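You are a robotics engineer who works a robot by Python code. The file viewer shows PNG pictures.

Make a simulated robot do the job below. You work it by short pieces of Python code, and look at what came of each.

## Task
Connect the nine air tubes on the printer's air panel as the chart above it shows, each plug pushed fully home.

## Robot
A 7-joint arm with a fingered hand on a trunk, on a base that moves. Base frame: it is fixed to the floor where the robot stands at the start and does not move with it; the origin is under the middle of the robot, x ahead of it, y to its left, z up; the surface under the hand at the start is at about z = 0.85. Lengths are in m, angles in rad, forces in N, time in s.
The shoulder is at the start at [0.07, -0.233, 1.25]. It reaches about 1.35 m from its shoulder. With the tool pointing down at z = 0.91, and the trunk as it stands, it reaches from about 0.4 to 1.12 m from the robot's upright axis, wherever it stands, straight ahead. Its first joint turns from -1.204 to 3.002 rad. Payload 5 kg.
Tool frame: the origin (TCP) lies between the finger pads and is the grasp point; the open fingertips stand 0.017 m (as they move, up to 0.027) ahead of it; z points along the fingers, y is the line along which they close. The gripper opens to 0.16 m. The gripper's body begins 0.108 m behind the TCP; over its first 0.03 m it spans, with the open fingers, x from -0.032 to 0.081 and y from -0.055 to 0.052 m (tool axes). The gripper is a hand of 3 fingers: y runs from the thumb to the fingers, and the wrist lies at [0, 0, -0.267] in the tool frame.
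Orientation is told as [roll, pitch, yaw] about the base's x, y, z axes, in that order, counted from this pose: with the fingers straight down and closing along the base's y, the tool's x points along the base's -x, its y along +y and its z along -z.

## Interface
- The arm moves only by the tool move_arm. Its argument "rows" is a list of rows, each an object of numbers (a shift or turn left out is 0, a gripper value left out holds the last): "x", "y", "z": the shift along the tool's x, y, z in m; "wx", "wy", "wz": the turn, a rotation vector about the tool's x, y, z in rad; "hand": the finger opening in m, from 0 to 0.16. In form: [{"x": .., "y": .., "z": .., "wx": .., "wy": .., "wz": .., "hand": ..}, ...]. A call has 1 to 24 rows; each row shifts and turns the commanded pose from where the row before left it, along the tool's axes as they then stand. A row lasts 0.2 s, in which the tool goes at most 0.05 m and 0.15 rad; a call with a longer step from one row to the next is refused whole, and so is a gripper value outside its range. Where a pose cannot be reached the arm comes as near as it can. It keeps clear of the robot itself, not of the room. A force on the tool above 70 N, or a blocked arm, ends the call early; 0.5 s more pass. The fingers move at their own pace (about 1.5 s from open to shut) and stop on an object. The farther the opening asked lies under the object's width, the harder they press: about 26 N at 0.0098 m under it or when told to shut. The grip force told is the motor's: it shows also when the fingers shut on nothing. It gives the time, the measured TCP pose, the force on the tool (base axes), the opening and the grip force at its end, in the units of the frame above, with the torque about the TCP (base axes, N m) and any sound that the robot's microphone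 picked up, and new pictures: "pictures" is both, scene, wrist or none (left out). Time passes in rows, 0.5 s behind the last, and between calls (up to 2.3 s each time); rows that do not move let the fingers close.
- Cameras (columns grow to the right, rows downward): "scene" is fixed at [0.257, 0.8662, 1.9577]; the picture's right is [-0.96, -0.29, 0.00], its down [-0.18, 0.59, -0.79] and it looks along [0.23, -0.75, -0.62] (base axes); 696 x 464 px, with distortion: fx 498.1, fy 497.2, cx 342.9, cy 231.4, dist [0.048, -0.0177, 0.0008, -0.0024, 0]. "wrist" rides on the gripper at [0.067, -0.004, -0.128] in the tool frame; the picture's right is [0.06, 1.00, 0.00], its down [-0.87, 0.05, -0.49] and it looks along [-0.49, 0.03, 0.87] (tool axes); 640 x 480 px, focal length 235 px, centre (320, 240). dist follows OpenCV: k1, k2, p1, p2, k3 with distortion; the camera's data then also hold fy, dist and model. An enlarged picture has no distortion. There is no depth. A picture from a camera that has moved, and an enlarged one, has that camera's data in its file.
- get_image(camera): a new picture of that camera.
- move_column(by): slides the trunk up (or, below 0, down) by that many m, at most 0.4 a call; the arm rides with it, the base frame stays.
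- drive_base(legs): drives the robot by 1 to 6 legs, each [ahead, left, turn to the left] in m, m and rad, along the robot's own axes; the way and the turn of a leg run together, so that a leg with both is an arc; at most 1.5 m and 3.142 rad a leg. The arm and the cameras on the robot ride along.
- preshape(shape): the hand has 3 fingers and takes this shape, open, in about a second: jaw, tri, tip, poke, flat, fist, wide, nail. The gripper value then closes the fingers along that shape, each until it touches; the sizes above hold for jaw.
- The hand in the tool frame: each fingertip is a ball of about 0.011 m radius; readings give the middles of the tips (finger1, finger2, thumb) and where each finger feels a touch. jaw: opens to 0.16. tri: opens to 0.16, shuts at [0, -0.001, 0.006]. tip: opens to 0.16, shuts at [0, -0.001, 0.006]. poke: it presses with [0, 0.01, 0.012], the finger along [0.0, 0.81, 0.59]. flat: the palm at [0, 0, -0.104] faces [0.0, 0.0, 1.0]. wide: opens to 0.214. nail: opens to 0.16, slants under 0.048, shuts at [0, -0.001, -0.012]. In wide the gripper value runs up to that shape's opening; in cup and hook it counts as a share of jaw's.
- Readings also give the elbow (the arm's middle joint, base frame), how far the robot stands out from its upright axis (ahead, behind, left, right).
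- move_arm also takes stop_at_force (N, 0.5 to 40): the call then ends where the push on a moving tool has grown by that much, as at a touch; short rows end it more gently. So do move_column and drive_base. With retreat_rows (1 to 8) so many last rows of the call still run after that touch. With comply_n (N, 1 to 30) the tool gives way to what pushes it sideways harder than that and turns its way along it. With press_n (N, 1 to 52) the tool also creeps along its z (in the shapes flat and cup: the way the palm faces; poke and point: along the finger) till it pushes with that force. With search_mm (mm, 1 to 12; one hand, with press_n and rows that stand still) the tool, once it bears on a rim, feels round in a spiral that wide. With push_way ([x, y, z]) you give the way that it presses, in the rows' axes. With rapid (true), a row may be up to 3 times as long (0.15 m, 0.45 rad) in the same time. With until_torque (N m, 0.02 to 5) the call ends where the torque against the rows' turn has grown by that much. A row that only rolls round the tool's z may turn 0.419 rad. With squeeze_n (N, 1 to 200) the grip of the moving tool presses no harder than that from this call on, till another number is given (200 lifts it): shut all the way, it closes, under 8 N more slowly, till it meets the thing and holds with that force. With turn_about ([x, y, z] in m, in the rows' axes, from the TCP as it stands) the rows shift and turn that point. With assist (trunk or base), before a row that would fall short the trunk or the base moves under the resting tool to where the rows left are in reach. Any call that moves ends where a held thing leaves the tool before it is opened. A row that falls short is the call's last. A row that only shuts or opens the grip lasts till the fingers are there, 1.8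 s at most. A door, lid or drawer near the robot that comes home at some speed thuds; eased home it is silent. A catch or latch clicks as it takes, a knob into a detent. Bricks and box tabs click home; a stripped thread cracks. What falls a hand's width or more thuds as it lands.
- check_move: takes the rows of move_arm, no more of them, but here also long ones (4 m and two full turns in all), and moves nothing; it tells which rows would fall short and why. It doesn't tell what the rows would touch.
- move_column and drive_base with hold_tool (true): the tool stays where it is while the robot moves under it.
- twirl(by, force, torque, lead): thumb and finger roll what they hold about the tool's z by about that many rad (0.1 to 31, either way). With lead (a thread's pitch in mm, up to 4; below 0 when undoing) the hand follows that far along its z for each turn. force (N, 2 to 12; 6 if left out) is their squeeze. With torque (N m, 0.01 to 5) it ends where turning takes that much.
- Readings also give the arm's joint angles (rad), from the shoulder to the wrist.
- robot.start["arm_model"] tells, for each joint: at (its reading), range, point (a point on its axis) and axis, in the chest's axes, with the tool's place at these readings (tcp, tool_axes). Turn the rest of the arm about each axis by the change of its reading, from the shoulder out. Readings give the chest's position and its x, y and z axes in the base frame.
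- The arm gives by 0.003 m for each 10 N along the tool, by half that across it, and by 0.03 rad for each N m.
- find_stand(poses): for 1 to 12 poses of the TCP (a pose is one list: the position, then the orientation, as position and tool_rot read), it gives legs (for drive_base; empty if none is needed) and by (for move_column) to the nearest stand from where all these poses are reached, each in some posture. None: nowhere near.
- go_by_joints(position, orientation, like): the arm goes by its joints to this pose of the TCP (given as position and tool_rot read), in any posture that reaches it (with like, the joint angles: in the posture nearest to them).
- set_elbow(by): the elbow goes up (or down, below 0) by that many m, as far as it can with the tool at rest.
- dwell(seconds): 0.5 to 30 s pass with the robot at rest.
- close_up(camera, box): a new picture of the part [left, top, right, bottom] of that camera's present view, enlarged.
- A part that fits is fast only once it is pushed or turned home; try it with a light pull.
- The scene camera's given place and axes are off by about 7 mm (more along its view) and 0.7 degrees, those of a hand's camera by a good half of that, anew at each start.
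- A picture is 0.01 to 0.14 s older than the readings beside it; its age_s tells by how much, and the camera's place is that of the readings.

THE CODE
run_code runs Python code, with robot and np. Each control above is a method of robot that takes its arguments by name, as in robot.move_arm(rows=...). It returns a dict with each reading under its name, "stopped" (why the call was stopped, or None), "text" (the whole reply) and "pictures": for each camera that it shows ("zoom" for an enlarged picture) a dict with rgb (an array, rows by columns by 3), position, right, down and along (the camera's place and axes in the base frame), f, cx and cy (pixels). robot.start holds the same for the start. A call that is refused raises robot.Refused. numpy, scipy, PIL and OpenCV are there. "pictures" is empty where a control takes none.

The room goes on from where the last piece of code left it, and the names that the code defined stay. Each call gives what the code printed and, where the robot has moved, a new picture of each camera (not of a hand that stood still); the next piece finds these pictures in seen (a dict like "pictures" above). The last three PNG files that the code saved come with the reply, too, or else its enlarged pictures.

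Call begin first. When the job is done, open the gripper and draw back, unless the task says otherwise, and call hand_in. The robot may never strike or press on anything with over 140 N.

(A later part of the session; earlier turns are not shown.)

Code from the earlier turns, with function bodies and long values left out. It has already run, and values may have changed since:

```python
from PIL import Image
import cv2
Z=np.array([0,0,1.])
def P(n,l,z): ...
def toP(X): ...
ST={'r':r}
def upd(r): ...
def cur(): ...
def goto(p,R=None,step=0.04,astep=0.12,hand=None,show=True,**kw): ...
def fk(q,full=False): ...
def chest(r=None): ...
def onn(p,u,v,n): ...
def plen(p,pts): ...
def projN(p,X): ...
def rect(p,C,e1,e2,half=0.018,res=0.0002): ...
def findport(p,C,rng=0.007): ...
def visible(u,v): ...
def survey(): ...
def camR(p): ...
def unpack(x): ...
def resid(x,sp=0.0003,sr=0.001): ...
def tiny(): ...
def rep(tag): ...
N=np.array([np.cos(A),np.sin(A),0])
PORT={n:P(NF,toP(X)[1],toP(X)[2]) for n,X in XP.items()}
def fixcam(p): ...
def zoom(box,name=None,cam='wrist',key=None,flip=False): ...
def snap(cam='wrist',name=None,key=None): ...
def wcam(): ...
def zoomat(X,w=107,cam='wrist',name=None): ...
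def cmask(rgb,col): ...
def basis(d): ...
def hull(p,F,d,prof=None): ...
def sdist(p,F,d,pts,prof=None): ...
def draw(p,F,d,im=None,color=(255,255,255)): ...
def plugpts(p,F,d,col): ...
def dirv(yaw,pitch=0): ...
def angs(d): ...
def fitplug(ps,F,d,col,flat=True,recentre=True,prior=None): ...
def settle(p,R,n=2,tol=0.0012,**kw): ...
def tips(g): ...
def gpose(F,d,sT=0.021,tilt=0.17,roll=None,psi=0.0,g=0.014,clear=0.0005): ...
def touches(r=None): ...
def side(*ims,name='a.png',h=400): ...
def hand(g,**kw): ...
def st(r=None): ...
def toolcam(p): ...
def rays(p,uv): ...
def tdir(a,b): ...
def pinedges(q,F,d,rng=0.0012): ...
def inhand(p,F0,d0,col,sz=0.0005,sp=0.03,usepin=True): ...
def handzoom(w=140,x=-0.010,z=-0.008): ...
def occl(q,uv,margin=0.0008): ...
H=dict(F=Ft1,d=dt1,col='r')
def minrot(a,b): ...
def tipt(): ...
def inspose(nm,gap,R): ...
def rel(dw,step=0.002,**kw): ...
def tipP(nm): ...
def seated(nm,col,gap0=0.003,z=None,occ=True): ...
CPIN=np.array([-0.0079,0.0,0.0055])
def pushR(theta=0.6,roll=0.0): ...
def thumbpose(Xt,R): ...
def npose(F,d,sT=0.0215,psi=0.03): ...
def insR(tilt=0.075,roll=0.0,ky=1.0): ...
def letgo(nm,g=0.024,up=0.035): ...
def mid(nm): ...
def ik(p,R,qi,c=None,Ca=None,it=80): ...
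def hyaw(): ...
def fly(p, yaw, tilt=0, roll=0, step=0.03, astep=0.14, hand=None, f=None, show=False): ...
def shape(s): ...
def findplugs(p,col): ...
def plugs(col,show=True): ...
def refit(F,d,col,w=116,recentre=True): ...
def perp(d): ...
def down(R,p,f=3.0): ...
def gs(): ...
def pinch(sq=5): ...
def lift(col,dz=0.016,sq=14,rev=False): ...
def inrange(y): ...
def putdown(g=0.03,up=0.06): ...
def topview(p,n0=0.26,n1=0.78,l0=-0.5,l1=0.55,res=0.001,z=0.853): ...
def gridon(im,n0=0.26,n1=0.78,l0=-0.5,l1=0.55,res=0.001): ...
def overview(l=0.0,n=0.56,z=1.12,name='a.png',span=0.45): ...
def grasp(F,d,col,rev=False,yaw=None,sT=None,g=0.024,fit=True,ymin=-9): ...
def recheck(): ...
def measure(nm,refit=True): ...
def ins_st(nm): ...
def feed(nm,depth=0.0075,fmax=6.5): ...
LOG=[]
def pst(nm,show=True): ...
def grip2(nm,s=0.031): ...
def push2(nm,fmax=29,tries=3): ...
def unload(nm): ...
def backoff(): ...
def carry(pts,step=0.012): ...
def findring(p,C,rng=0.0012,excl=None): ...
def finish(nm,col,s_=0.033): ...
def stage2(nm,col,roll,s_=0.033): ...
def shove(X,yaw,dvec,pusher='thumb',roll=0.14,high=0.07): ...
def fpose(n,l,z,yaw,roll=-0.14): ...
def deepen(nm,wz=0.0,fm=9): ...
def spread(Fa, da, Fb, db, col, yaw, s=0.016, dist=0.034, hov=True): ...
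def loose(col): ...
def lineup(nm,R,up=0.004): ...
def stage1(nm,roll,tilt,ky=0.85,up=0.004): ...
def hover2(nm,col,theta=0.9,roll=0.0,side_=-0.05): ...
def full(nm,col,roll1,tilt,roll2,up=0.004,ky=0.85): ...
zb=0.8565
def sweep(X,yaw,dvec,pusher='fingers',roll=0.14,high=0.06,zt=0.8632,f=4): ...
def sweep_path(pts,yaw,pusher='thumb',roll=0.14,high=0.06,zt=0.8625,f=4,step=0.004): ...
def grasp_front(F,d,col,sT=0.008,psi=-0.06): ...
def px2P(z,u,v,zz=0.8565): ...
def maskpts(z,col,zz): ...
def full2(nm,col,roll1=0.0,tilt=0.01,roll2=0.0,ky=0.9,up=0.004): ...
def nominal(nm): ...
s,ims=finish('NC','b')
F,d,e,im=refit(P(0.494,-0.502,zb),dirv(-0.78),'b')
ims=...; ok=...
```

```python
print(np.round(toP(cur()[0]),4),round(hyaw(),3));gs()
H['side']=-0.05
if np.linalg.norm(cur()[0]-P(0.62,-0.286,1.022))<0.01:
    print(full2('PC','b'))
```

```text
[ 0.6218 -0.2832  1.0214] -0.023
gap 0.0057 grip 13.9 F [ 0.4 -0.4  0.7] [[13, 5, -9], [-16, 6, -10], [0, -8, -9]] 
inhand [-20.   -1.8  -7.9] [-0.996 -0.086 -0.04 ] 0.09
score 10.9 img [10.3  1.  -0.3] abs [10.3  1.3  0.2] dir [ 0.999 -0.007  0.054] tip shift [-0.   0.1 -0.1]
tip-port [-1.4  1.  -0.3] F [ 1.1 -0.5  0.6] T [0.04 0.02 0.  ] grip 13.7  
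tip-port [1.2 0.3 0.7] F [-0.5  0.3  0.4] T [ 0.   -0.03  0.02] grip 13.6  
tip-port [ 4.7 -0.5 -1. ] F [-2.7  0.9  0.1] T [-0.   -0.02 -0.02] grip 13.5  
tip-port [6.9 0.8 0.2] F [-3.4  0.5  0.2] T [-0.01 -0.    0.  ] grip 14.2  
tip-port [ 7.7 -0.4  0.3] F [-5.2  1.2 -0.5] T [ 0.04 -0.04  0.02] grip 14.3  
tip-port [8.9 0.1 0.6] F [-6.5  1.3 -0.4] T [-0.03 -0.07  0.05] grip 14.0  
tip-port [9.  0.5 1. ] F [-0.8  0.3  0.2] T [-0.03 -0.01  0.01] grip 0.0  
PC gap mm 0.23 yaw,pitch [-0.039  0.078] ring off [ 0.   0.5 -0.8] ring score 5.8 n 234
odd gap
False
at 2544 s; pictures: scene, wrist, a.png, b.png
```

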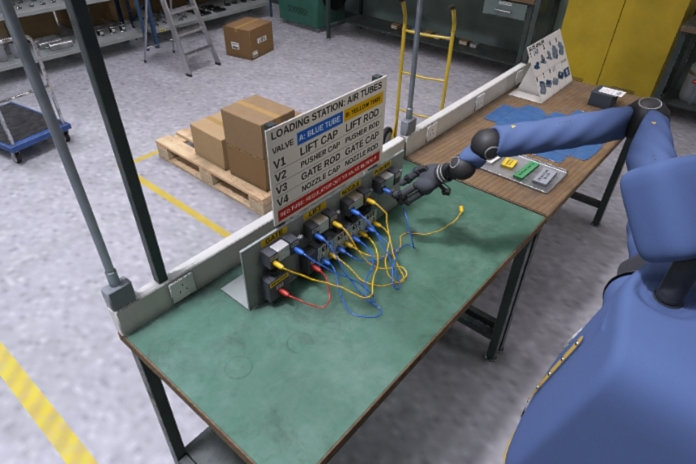

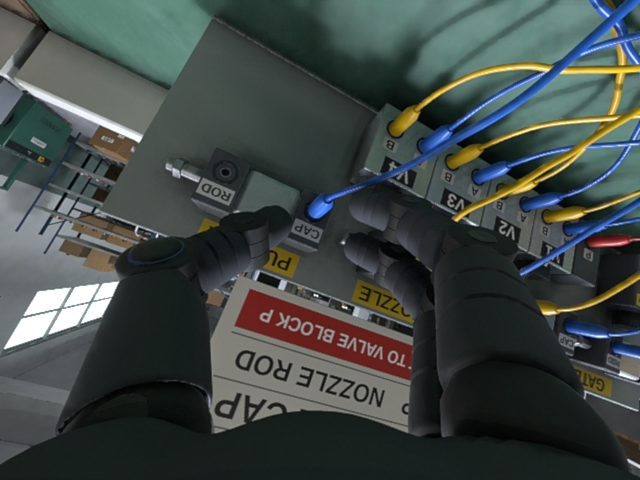

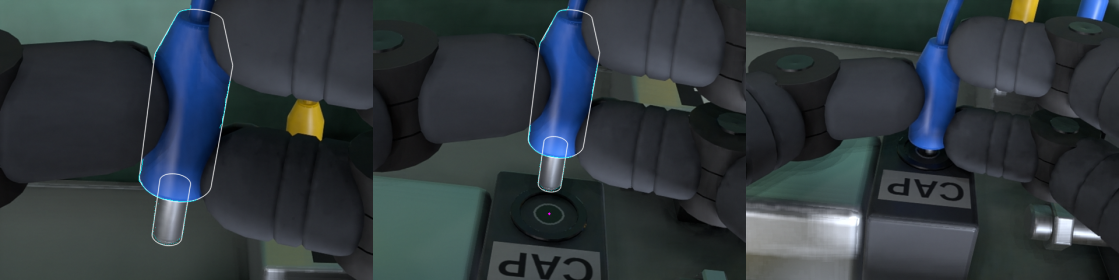

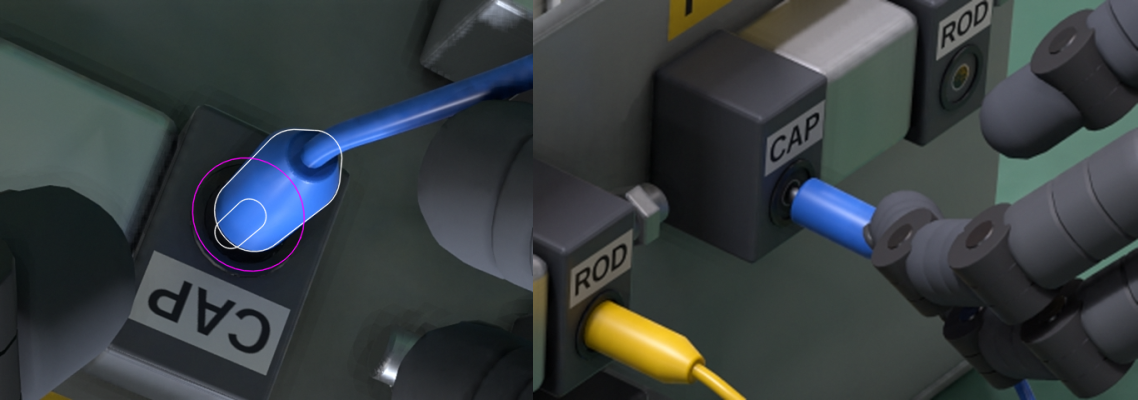

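```python
nominal('PC');H['g']=0.006;H['Fs']=PORT['PC']+0.003*N-0.009*H['ds']
s,ims=finish('PC','b');ims.append(zoomat(PORT['PC']-0.02*N,w=50,cam='scene')['rgb']);side(*ims,h=300,name='b.png');print('snap',s)
```

```text
gap 0.0003 grip 2.5 F [ 0.4 -1.   0.6] [None, [-15, 5, 8], [-8, -6, 6]] 
mid [-33.2   1.1  -2.2] F [ 0.4 -1.   0.6] grip 2.5  
mid [-37.2  -1.2  -2.2] F [-1.9  2.2 -1.1] grip 26.3  
mid [-31.7  -1.3  -2.1] F [-16.3   3.3  -2.9] grip 25.9 snap 
snap after 8 steps, before: mid [-34.   -0.3  -0.6] F [-21.2   2.2  -4.3] grip 26.1  
snap True
at 2569 s; pictures: scene, wrist, b.png
```

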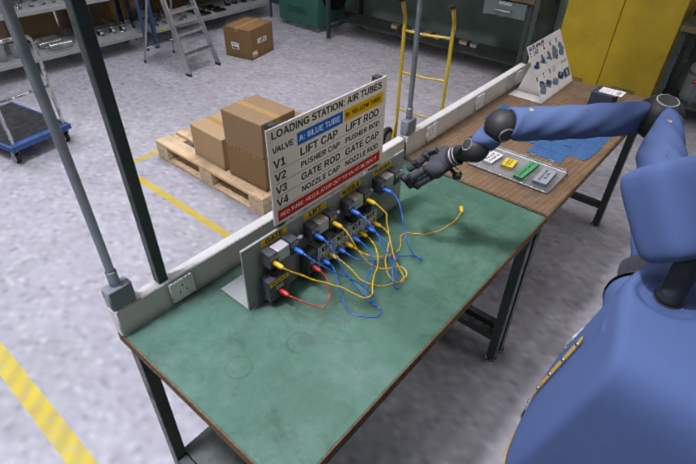

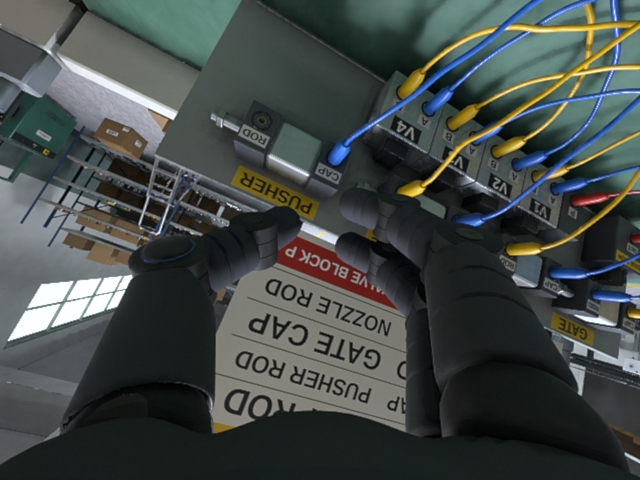

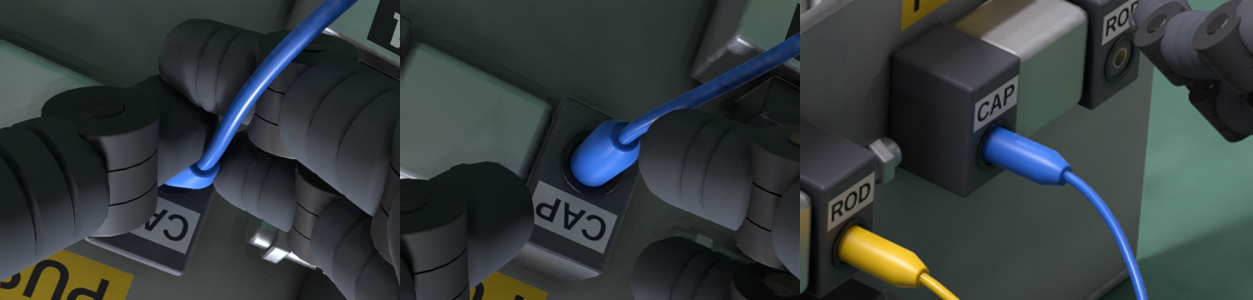

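```python
rel(-0.05*N+0.02*Z,step=0.015,stop_at_force=4)
fly(P(0.55,-0.48,1.06),-0.5,hand=0.16)
fly(P(0.56,-0.57,0.96),-0.95)
print(np.round(toP(cur()[0]),3));loose('y')
F,d,e,im=refit(P(0.5675,-0.5856,zb),dirv(-0.99),'y')
ok,ims=grasp(F,d,'y',sT=0.020) if e<0.3 else (False,[im]);print(ok)
if ok:
    ok=carry([(0.53,-0.54,0.93,-1.0),(0.51,-0.46,1.02,-0.7),(0.55,-0.395,1.04,-0.3),(0.62,-0.369,1.022,-0.03)])
    ims+=[recheck(),zoomat(P(0.56,-0.35,0.93),w=170,cam='scene')['rgb']]
print(ok,toP(cur()[0]));side(*ims[-3:],h=360)
```

```text
[ 0.559 -0.571  0.96 ]
y [ 0.5686 -0.5854] -0.98 477
fit [ 0.569  -0.5857] -0.973 err 0.1
fit [ 0.5693 -0.5864] -0.971 err 0.08
down z 0.8497 off [1.5 1.6] F 4.6 [[14, 18, -2], [-14, 20, -2], [0, -24, -2]]
gap 0.008 grip 4.8 F [-0.1  0.6  2.6] [[14, 8, -5], [-15, 5, -11], [0, -9, -9]] 
gap 0.0061 grip 13.9 F [-0.5  0.6 -0.1] [[13, 4, -9], [-15, 5, -11], [0, -8, -9]] 
inhand [-19.1  -1.4  -8.6] [-0.998 -0.052 -0.026] 0.12
True
gap 0.0051 grip 14.1 F [ 0.4 -0.2  0.1] [[13, 4, -9], [-15, 5, -10], [0, -9, -9]] 
inhand [-19.7  -1.6  -7.4] [-0.998 -0.055 -0.024] 0.09
True [ 0.6206 -0.3668  1.0215]
at 2605 s; pictures: scene, wrist, a.png
```

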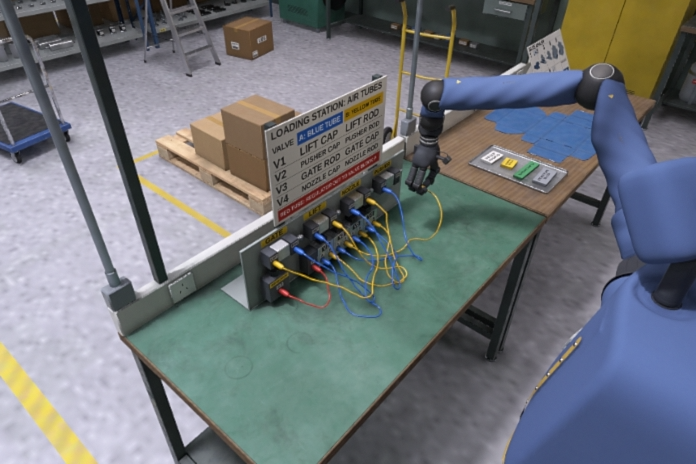

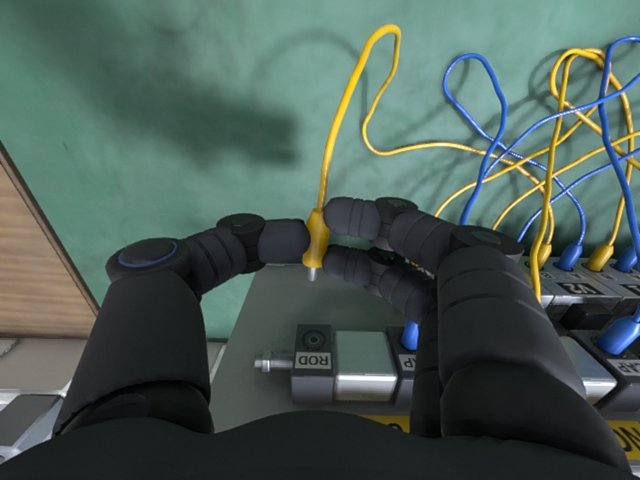

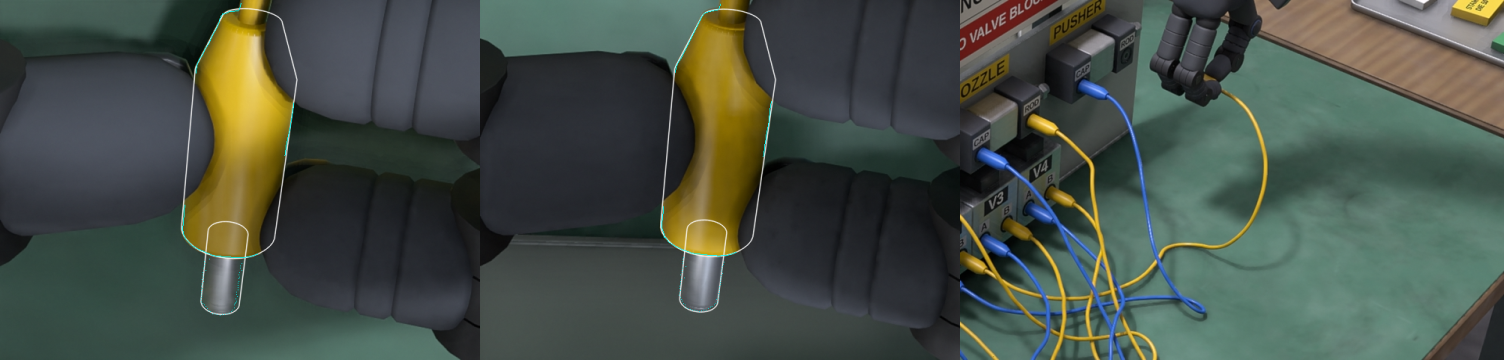

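```python
H['side']=0.0
done=full2('PR','y');print(done)
print(np.round(toP(cur()[0]),4));print(ST['r']['text'])
```

```text
inhand [-19.9  -1.6  -7.1] [-0.998 -0.055 -0.034] 0.09
score 10.2 img [9.2 2.3 1.2] abs [ 9.2  2.3 -0.1] dir [ 0.999 -0.     0.044] tip shift [-0.1  0.  -0.1]
score 11.7 img [ 9.4 -0.4  0.9] abs [ 9.4 -0.9 -1. ] dir [ 0.999 -0.     0.045] tip shift [-0.   0.  -0.1]
tip-port [-1.9 -0.6  0.8] F [-0.1  0.7 -0.2] T [ 0.01  0.   -0.01] grip 14.2  
tip-port [ 0.2 -0.6  1. ] F [ 0.4 -0.2 -0.4] T [-0.01 -0.04  0.04] grip 14.2  
tip-port [4.  1.1 1. ] F [-1.3  1.6 -0.1] T [-0.03 -0.03  0.03] grip 13.9  
tip-port [ 7.3 -0.3  0.6] F [-2.5  1.1 -0.7] T [-0.03 -0.05  0.05] grip 14.3  
tip-port [7.6 1.1 0.8] F [-3.2 -0.1 -1.2] T [-0.04  0.01  0.03] grip 13.6  
tip-port [ 7.8 -0.   2.1] F [-5.9  2.1 -1.2] T [-0.06 -0.05  0.07] grip 13.7  
tip-port [9.6 0.2 0.7] F [-7.6  0.3  0.2] T [-0.04 -0.04  0.03] grip 13.8  
tip-port [9.6 1.3 2.8] F [-0.9 -0.7  0.1] T [ 0.01 -0.01  0.  ] grip 0.1  
PR gap mm -1.65 yaw,pitch [-0.049  0.055] ring off [-0.   1.2  0. ] ring score 5.5 n 233
odd gap
False
[ 0.6608 -0.3699  1.0478]
clock: 2632.4
position: [0.4571, -0.6038, 1.0478]
tool_rot: [-0.459, -0.807, 0.189]
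force: [0.2, 0.5, -0.3]
wrist_torque: [-0.01, 0.02, -0.01]
finger_gap: 0.0354
grip_force: 0.3
shape: jaw
fingertips: [[0.0157, 0.0267, 0.0065], [-0.0152, 0.0281, 0.0063], [-0.0001, -0.0293, 0.0054]]
joint angles: [2.107, 1.297, -2.14, 2.025, -0.723, -0.447, 0.138]
elbow: [-0.2179, -0.5925, 1.3251]
joints allow a turn about the tool's z of: [2.793, -3.142]
trunk travel left (down, up): [-0.641, 0.299]
robot x, y, heading: [-0.1167, 0.201, -0.425]
stands out: [0.888, 0.28, 0.28, 0.865]
chest position: [-0.117, 0.1943, 1.2509]
chest axes: [[0.9108, -0.4129, -0.0032], [0.4129, 0.9108, 0.0059], [0.0005, -0.0067, 1.0]]
at 2632 s; pictures: scene, wrist, a.png, b.png
```

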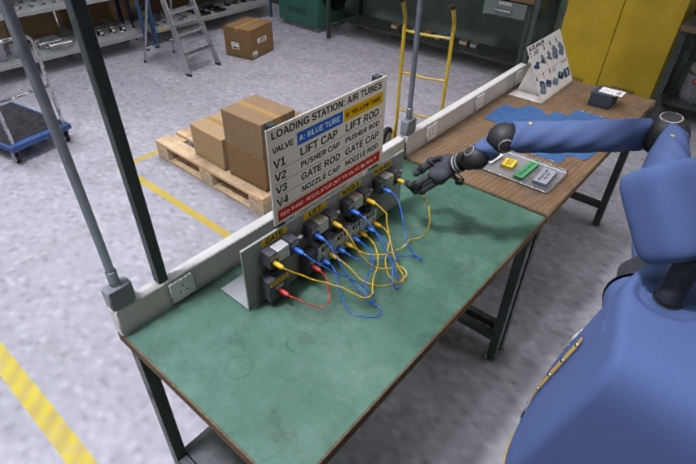

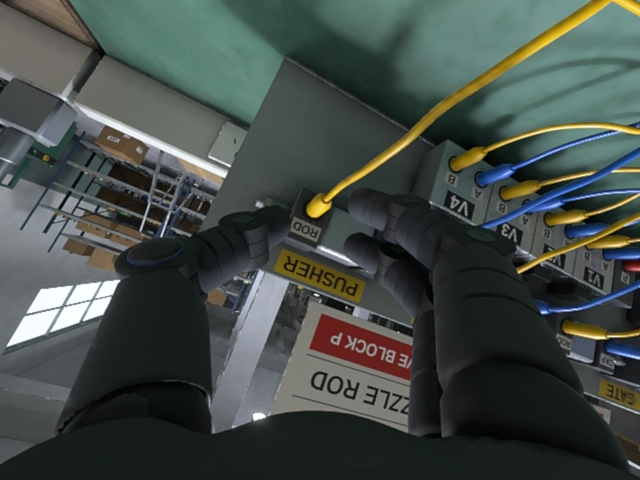

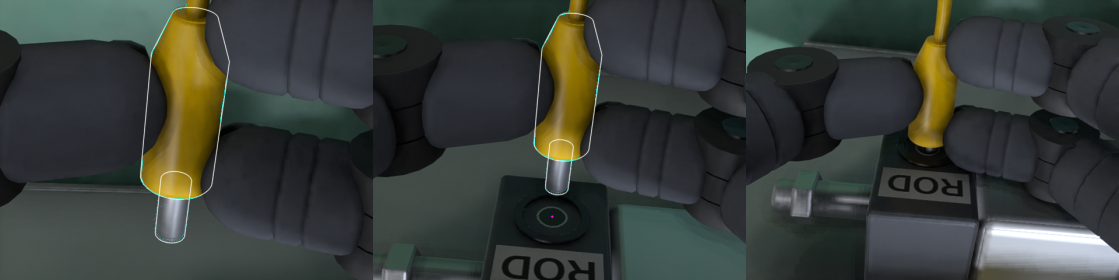

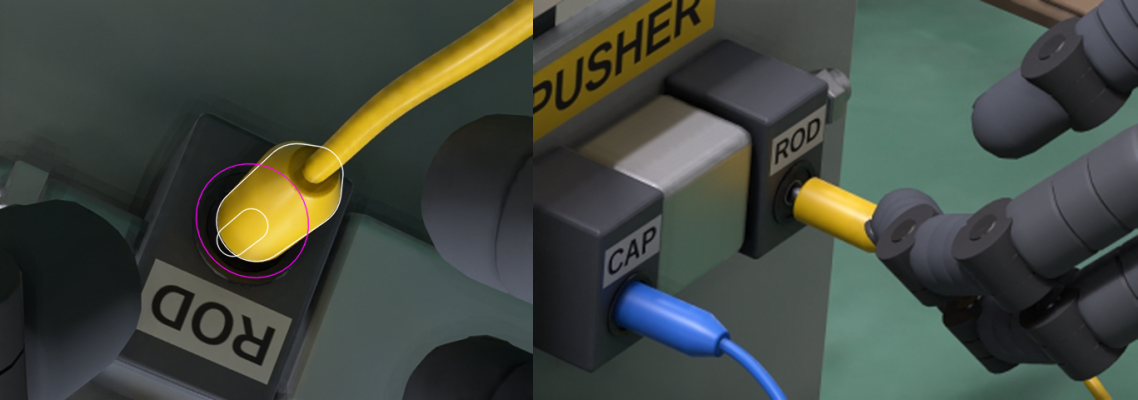

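```python
H['ds']=dirv(-0.02,0.07);H['g']=0.006;H['Fs']=PORT['PR']+0.003*N-0.009*H['ds']
s,ims=finish('PR','y');ims.append(zoomat(PORT['PR']-0.02*N,w=50,cam='scene')['rgb']);side(*ims,h=300,name='b.png');print('snap',s)
```

```text
gap 0.0001 grip 3.1 F [-1.8  0.6 -0.1] [None, [-16, 3, 8], [-9, -6, 4]] 
mid [-36.2   1.6  -0.5] F [-1.8  0.6 -0.1] grip 3.1  
mid [-39.9   0.3  -2.4] F [-1.9  1.9  0. ] grip 25.6  
lost touch
gap 0.0001 grip 25.8 F [-7.7  3.4 -2.6] [None, [-16, 1, 6], None] 
snap False
at 2642 s; pictures: scene, wrist, b.png
```

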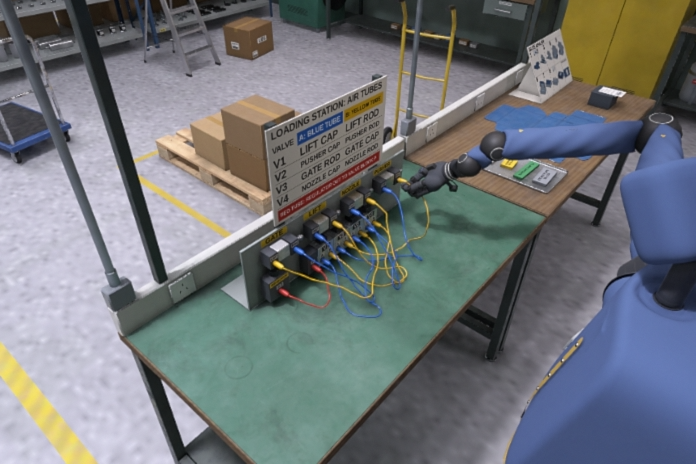

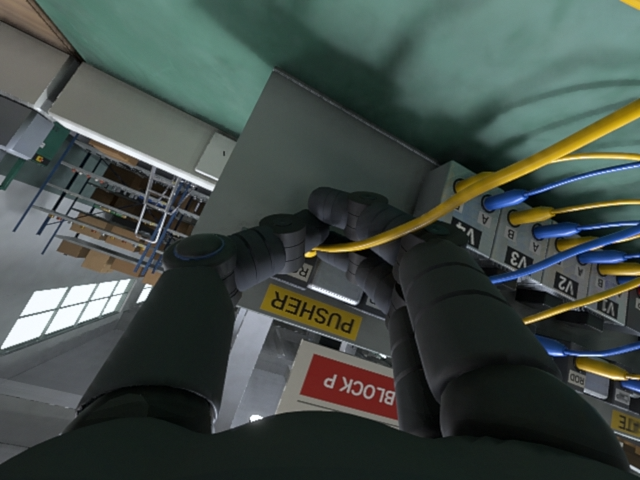

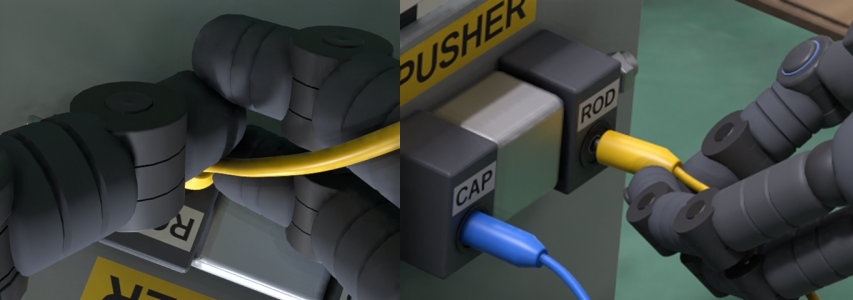

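```python
print(LOG[-6:])
r=rel(-0.003*N-0.002*Z,step=0.001);pst('PR')
hand(0.030);pst('PR')
im1=zoomat(PORT['PR']-0.03*N,w=60,cam='scene')['rgb']
R2=H['R2'];tg=PORT['PR']-0.03*N-R2@CPIN-0.035*R2[:,2]+0.012*Z
tp,tR=cur();r=rel(-0.012*tR[:,2],step=0.003,stop_at_force=3);print(r['stopped'])
r=goto(tg,R2,step=0.005,stop_at_force=3,show=False);print(r['stopped'])
z=zoomat(PORT['PR']-0.02*N,w=160)
side(im1,zoomat(PORT['PR']-0.02*N,w=50,cam='scene')['rgb'],z['rgb'],h=360,name='b.png')
```

```text
['mid [-34.4  -0.3  -1. ] F [-17.1   3.7  -3.3] grip 26.3  ', 'mid [-34.   -0.3  -0.6] F [-21.2   2.2  -4.3] grip 26.1  ', 'mid [-31.7  -1.3  -2.1] F [-16.3   3.3  -2.9] grip 25.9 snap ', 'mid [-36.2   1.6  -0.5] F [-1.8  0.6 -0.1] grip 3.1  ', 'mid [-39.9   0.3  -2.4] F [-1.9  1.9  0. ] grip 25.6  ', 'mid [-39.3   1.1  -3.2] F [-7.7  3.4 -2.6] grip 25.8  ']
mid [-41.   -0.7  -4.5] F [-1.   4.7 -0.6] grip 26.2  
mid [-40.5   2.6  -5.2] F [-0.3 -0.   0.2] grip 0.0  
None
None
at 2648 s; pictures: scene, wrist, b.png
```

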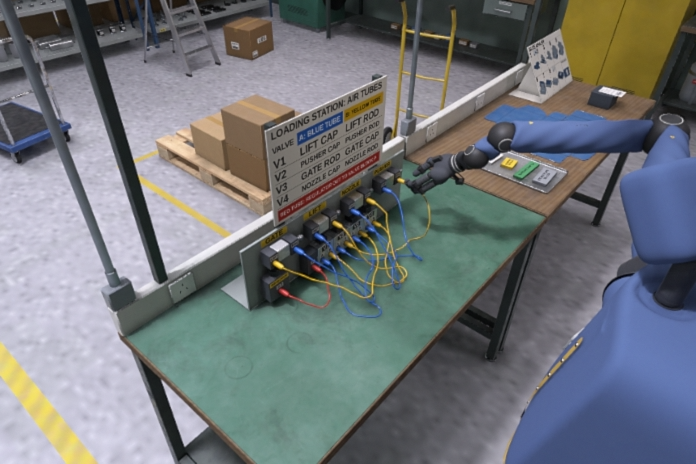

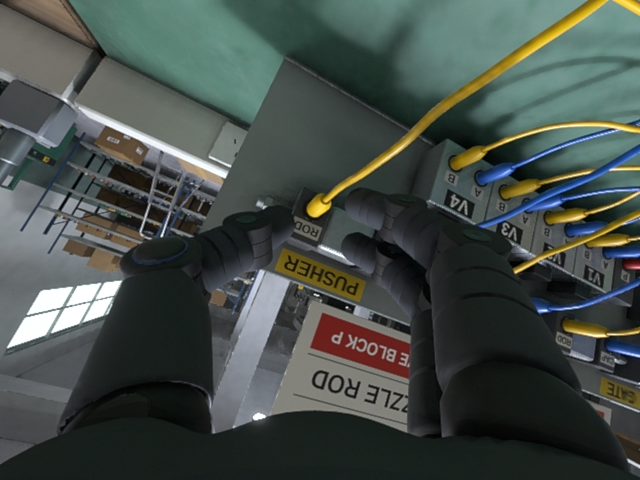

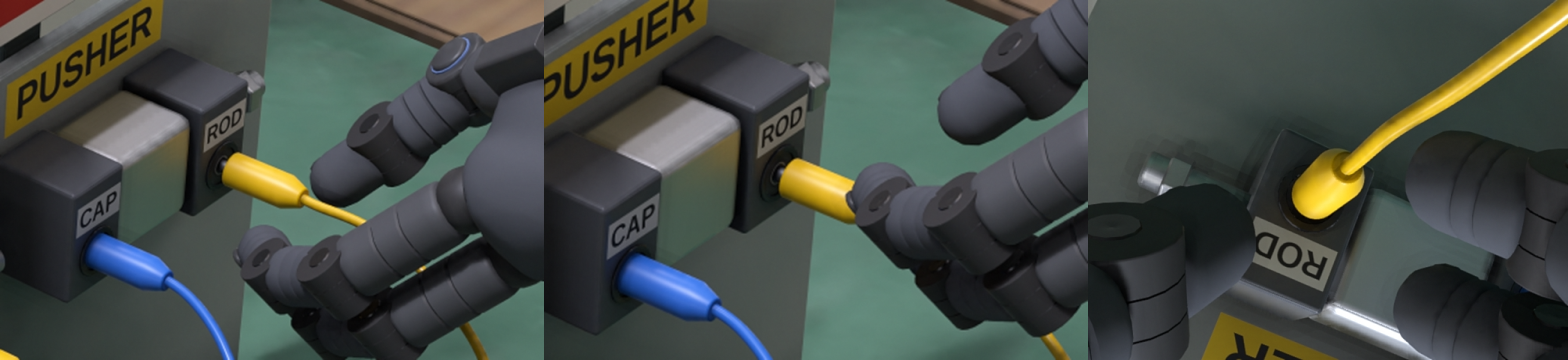

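```python
H['ds']=dirv(-0.02,0.045);H['g']=0.006;H['Fs']=PORT['PR']+0.003*N-0.009*H['ds']
s,ims=finish('PR','y',s_=0.0295);ims.append(zoomat(PORT['PR']-0.02*N,w=50,cam='scene')['rgb']);side(*ims,h=300,name='b.png');print('snap',s)
```

```text
gap 0.0034 grip 3.7 F [-0.4  0.4 -0.4] [None, [-13, 6, 9], [-6, -6, 7]] 
mid [-34.3   1.4  -2. ] F [-0.4  0.4 -0.4] grip 3.7  
mid [-36.2   1.7  -1.1] F [-1.4  1.6 -0.4] grip 25.5  
mid [-32.4  -0.3  -0.8] F [-13.5   4.7  -2.9] grip 25.4 snap 
snap after 7 steps, before: mid [-31.6   1.5  -0.5] F [-15.5   0.7  -2.9] grip 26.1  
snap True
at 2672 s; pictures: scene, wrist, b.png
```

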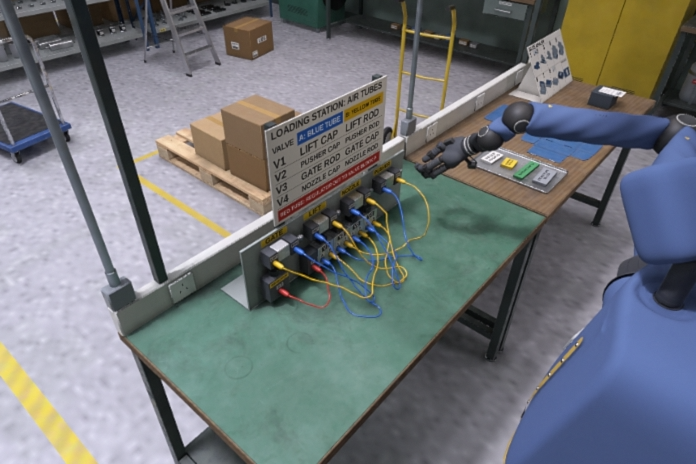

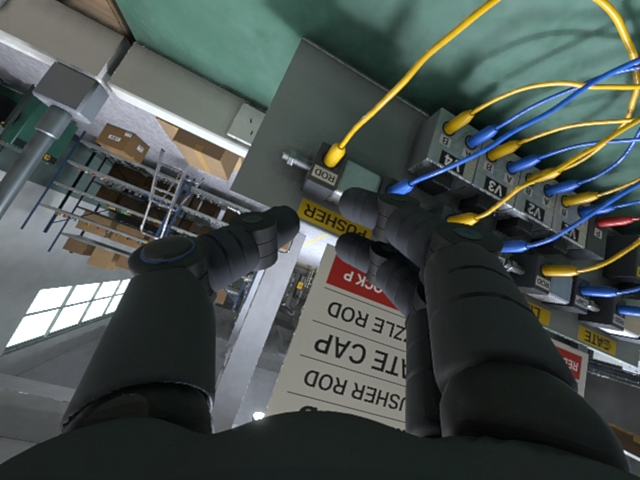

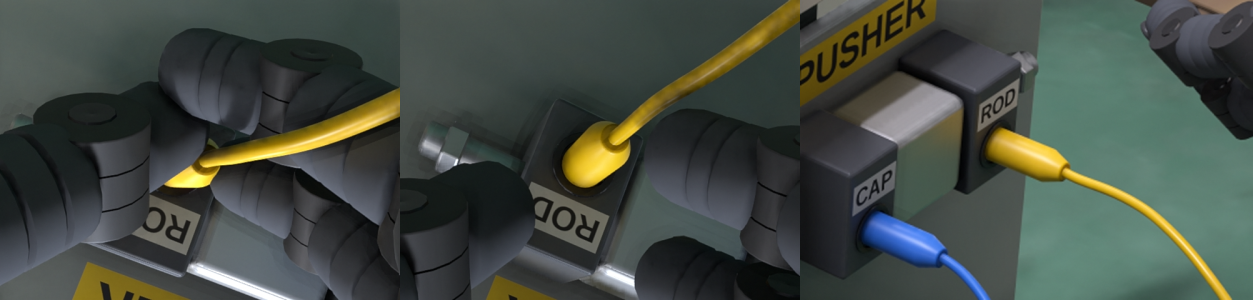

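```python
rel(-0.06*N+0.04*Z,step=0.015,stop_at_force=4)
fly(P(0.50,-0.42,1.18),0.0,hand=0.16);print(np.round(toP(cur()[0]),3))
order=['OUT','P','V1A','V1B','V2A','V2B','V3A','V3B','V4A','V4B','GC','GR','LC','LR','NC','NR','PC','PR']
tiles=[]
for nm in order:
    z=zoomat(PORT[nm]-0.012*N,w=36,cam='scene');im=cv2.resize(z['rgb'],(300,200),interpolation=cv2.INTER_AREA)
    cv2.putText(im,nm,(4,18),cv2.FONT_HERSHEY_SIMPLEX,0.6,(255,255,255),2);tiles.append(im)
while len(tiles)<20: tiles.append(np.zeros_like(tiles[0]))
Image.fromarray(np.vstack([np.hstack(tiles[i:i+5]) for i in range(0,20,5)])).save('a.png')
z=robot.close_up(camera='scene',box=[250,160,450,330])['pictures']['zoom'];Image.fromarray(z['rgb']).resize((int(z['rgb'].shape[1]*1.8),int(z['rgb'].shape[0]*1.8)),Image.LANCZOS).save('b.png')
z=robot.close_up(camera='scene',box=[255,70,400,230])['pictures']['zoom'];Image.fromarray(z['rgb']).save('c.png')
```

```text
[ 0.499 -0.419  1.18 ]
at 2678 s; pictures: scene, wrist, a.png, b.png, c.png
```

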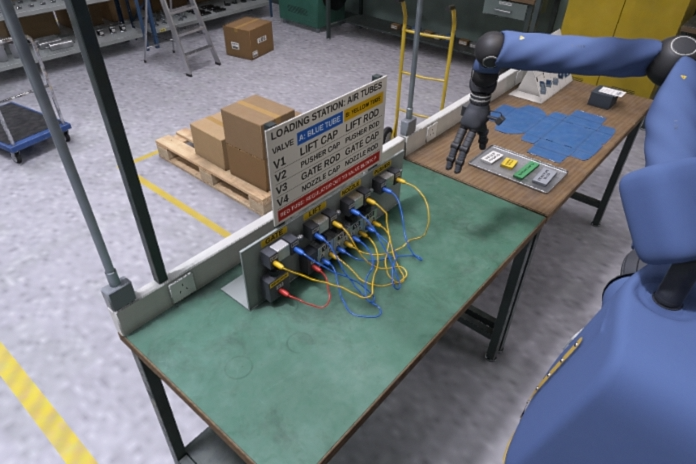

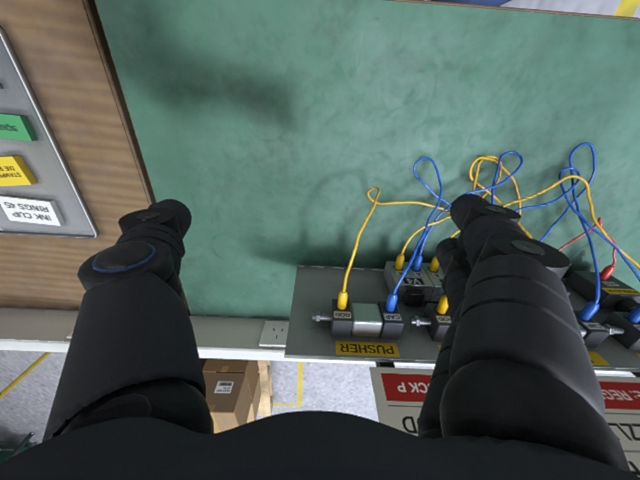

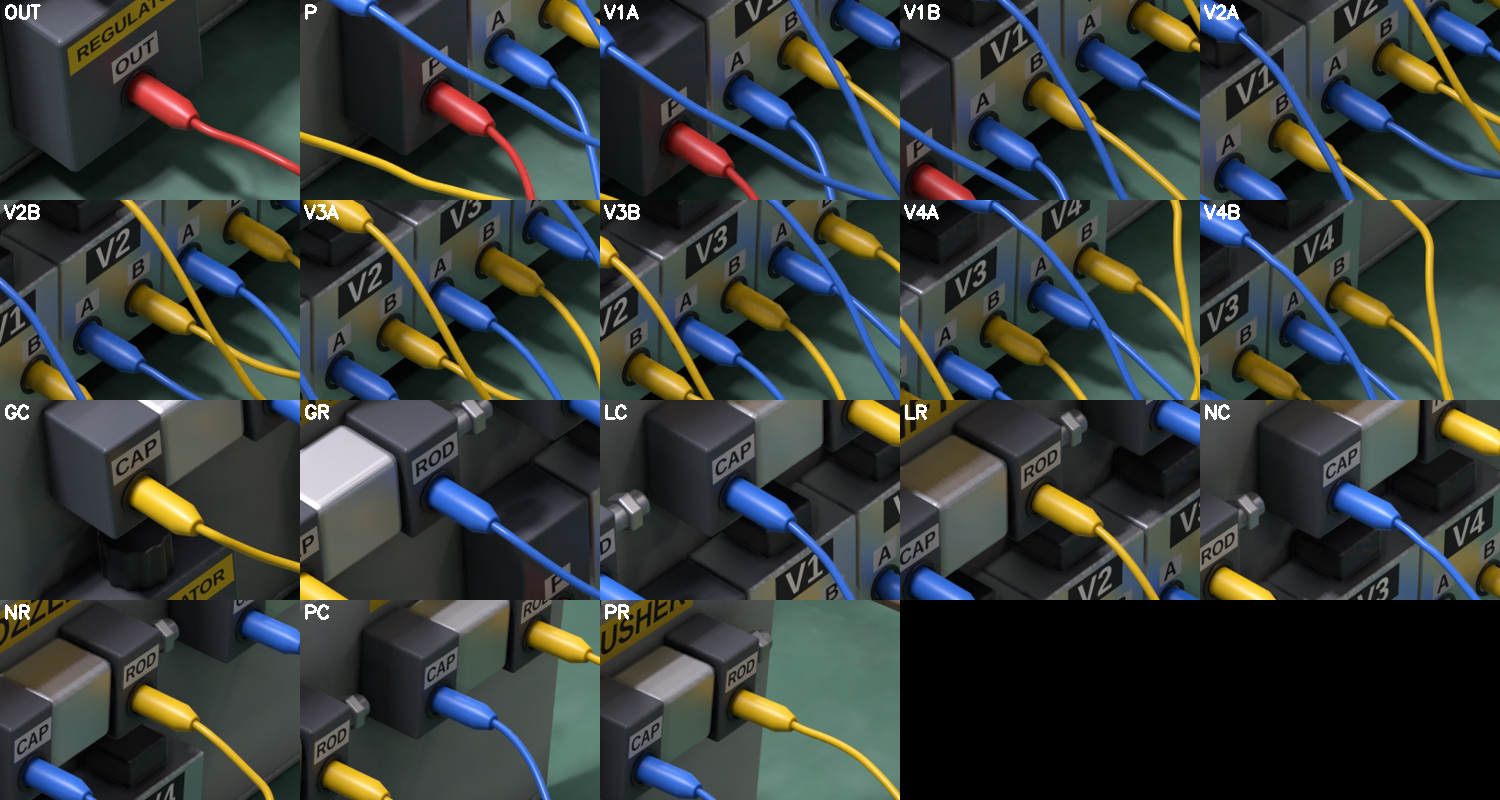

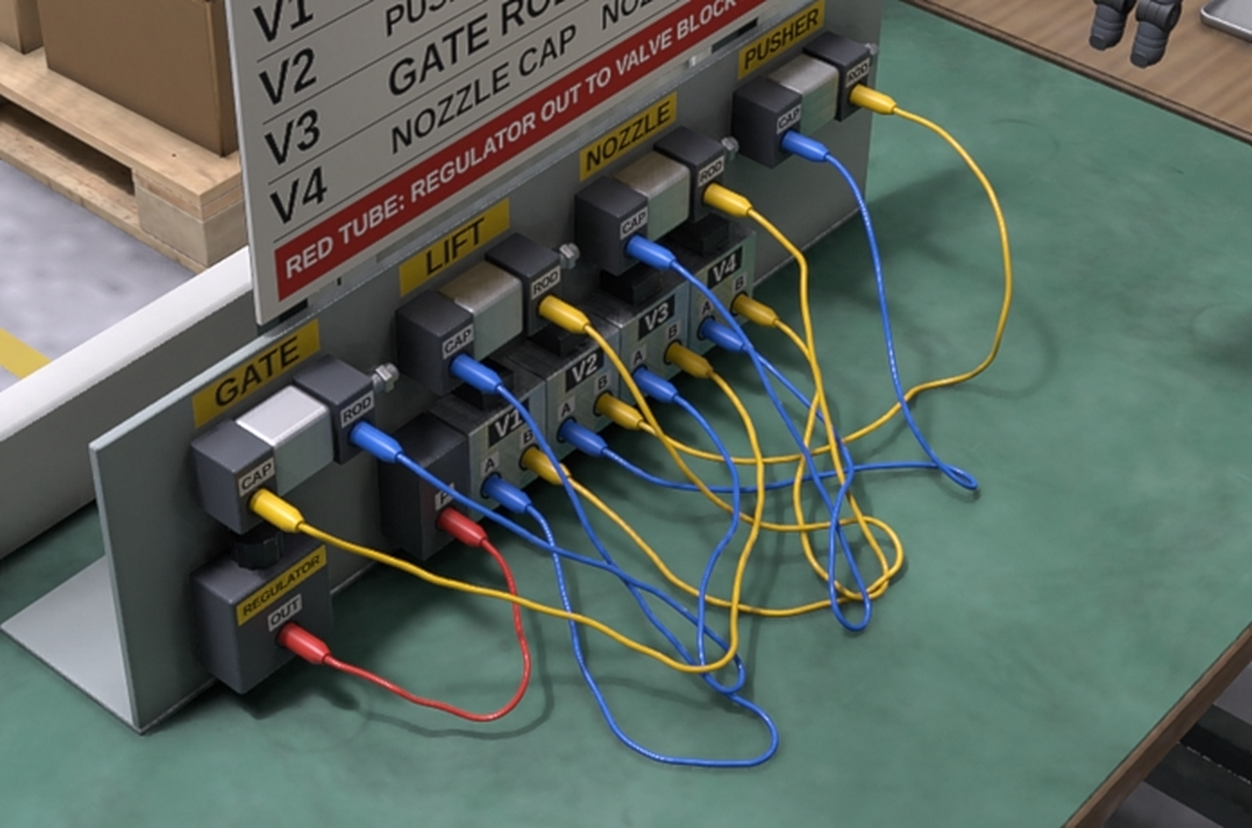

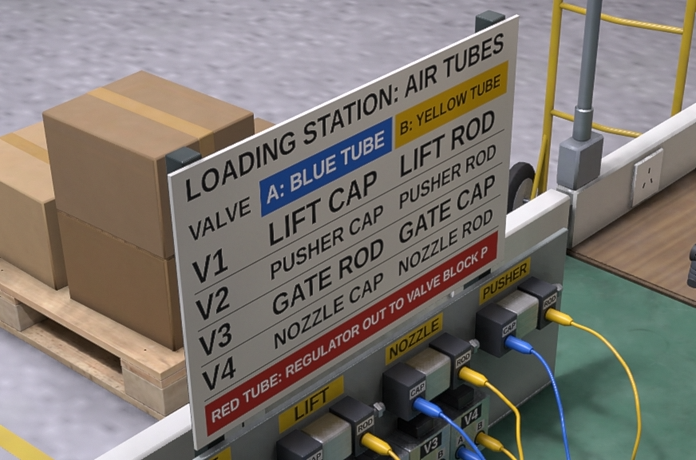

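```python
za=robot.close_up(camera='scene',box=[255,165,425,305])['pictures']['zoom']['rgb']
r=upd(robot.dwell(seconds=10));print(r.get('heard'),r['finger_gap'],r['force'])
zb_=robot.close_up(camera='scene',box=[255,165,425,305])['pictures']['zoom']['rgb']
df=np.abs(cv2.GaussianBlur(za,(5,5),0).astype(int)-cv2.GaussianBlur(zb_,(5,5),0)).max(2);print('changed px',int((df>30).sum()),'max',df.max())
Image.fromarray(zb_).resize((int(zb_.shape[1]*1.8),int(zb_.shape[0]*1.8)),Image.LANCZOS).save('a.png')
```

```text
None 0.1592 [-0.2, 0.5, 0.3]
changed px 0 max 8
at 2688 s; pictures: scene, wrist, a.png
```

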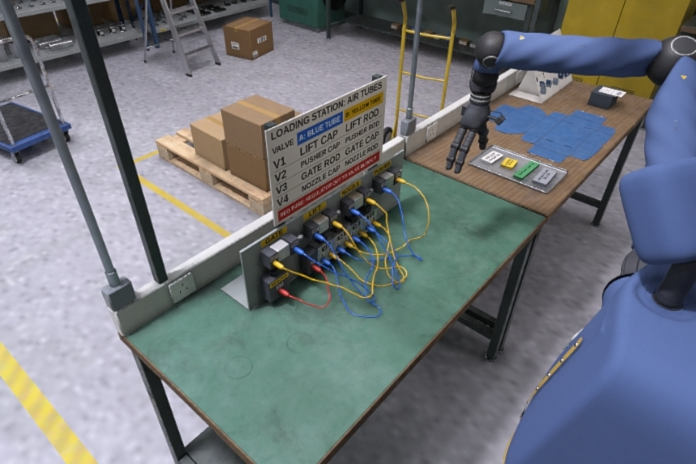

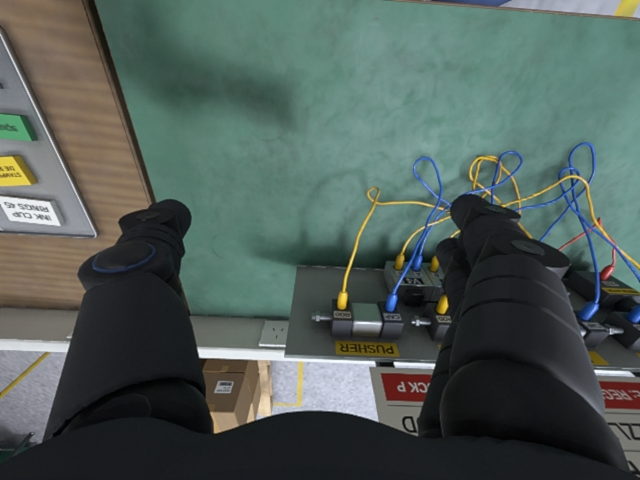

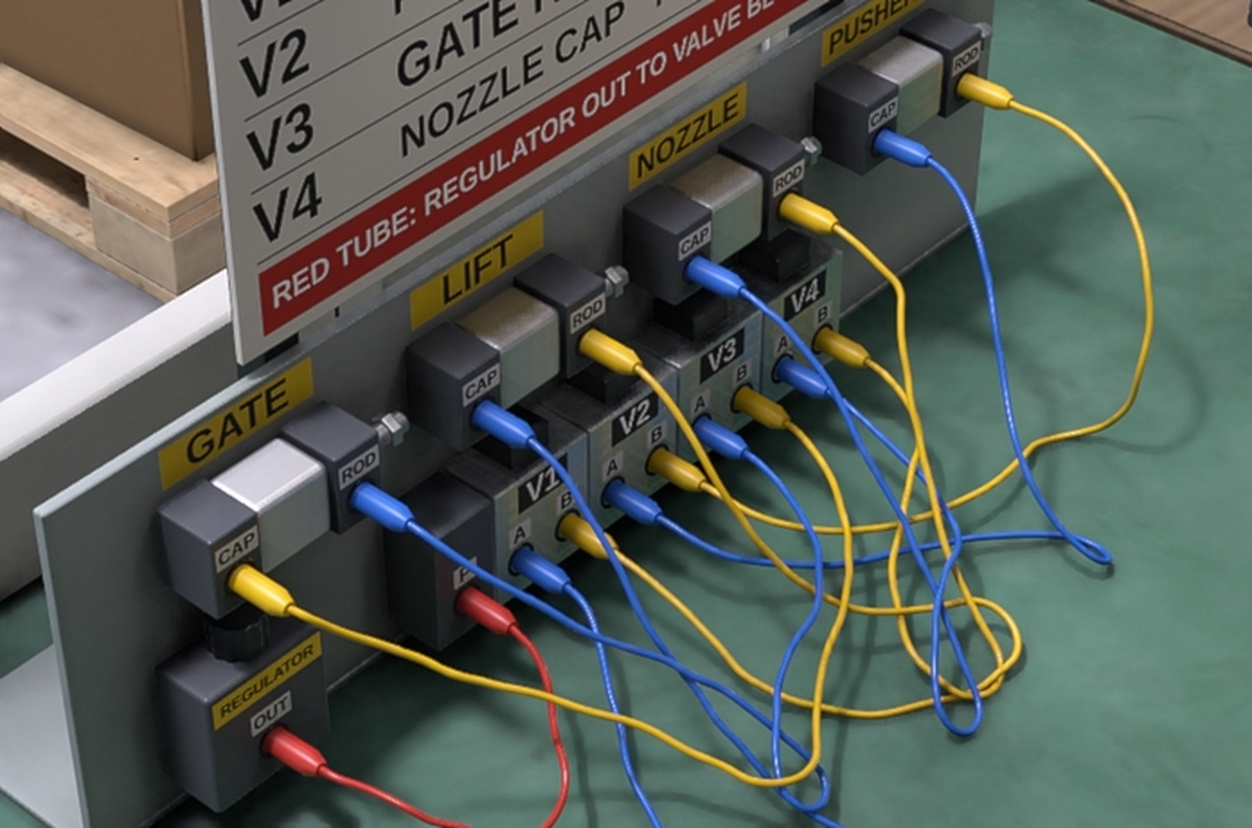

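Request:
hand_in()

```text
Handed in.
```

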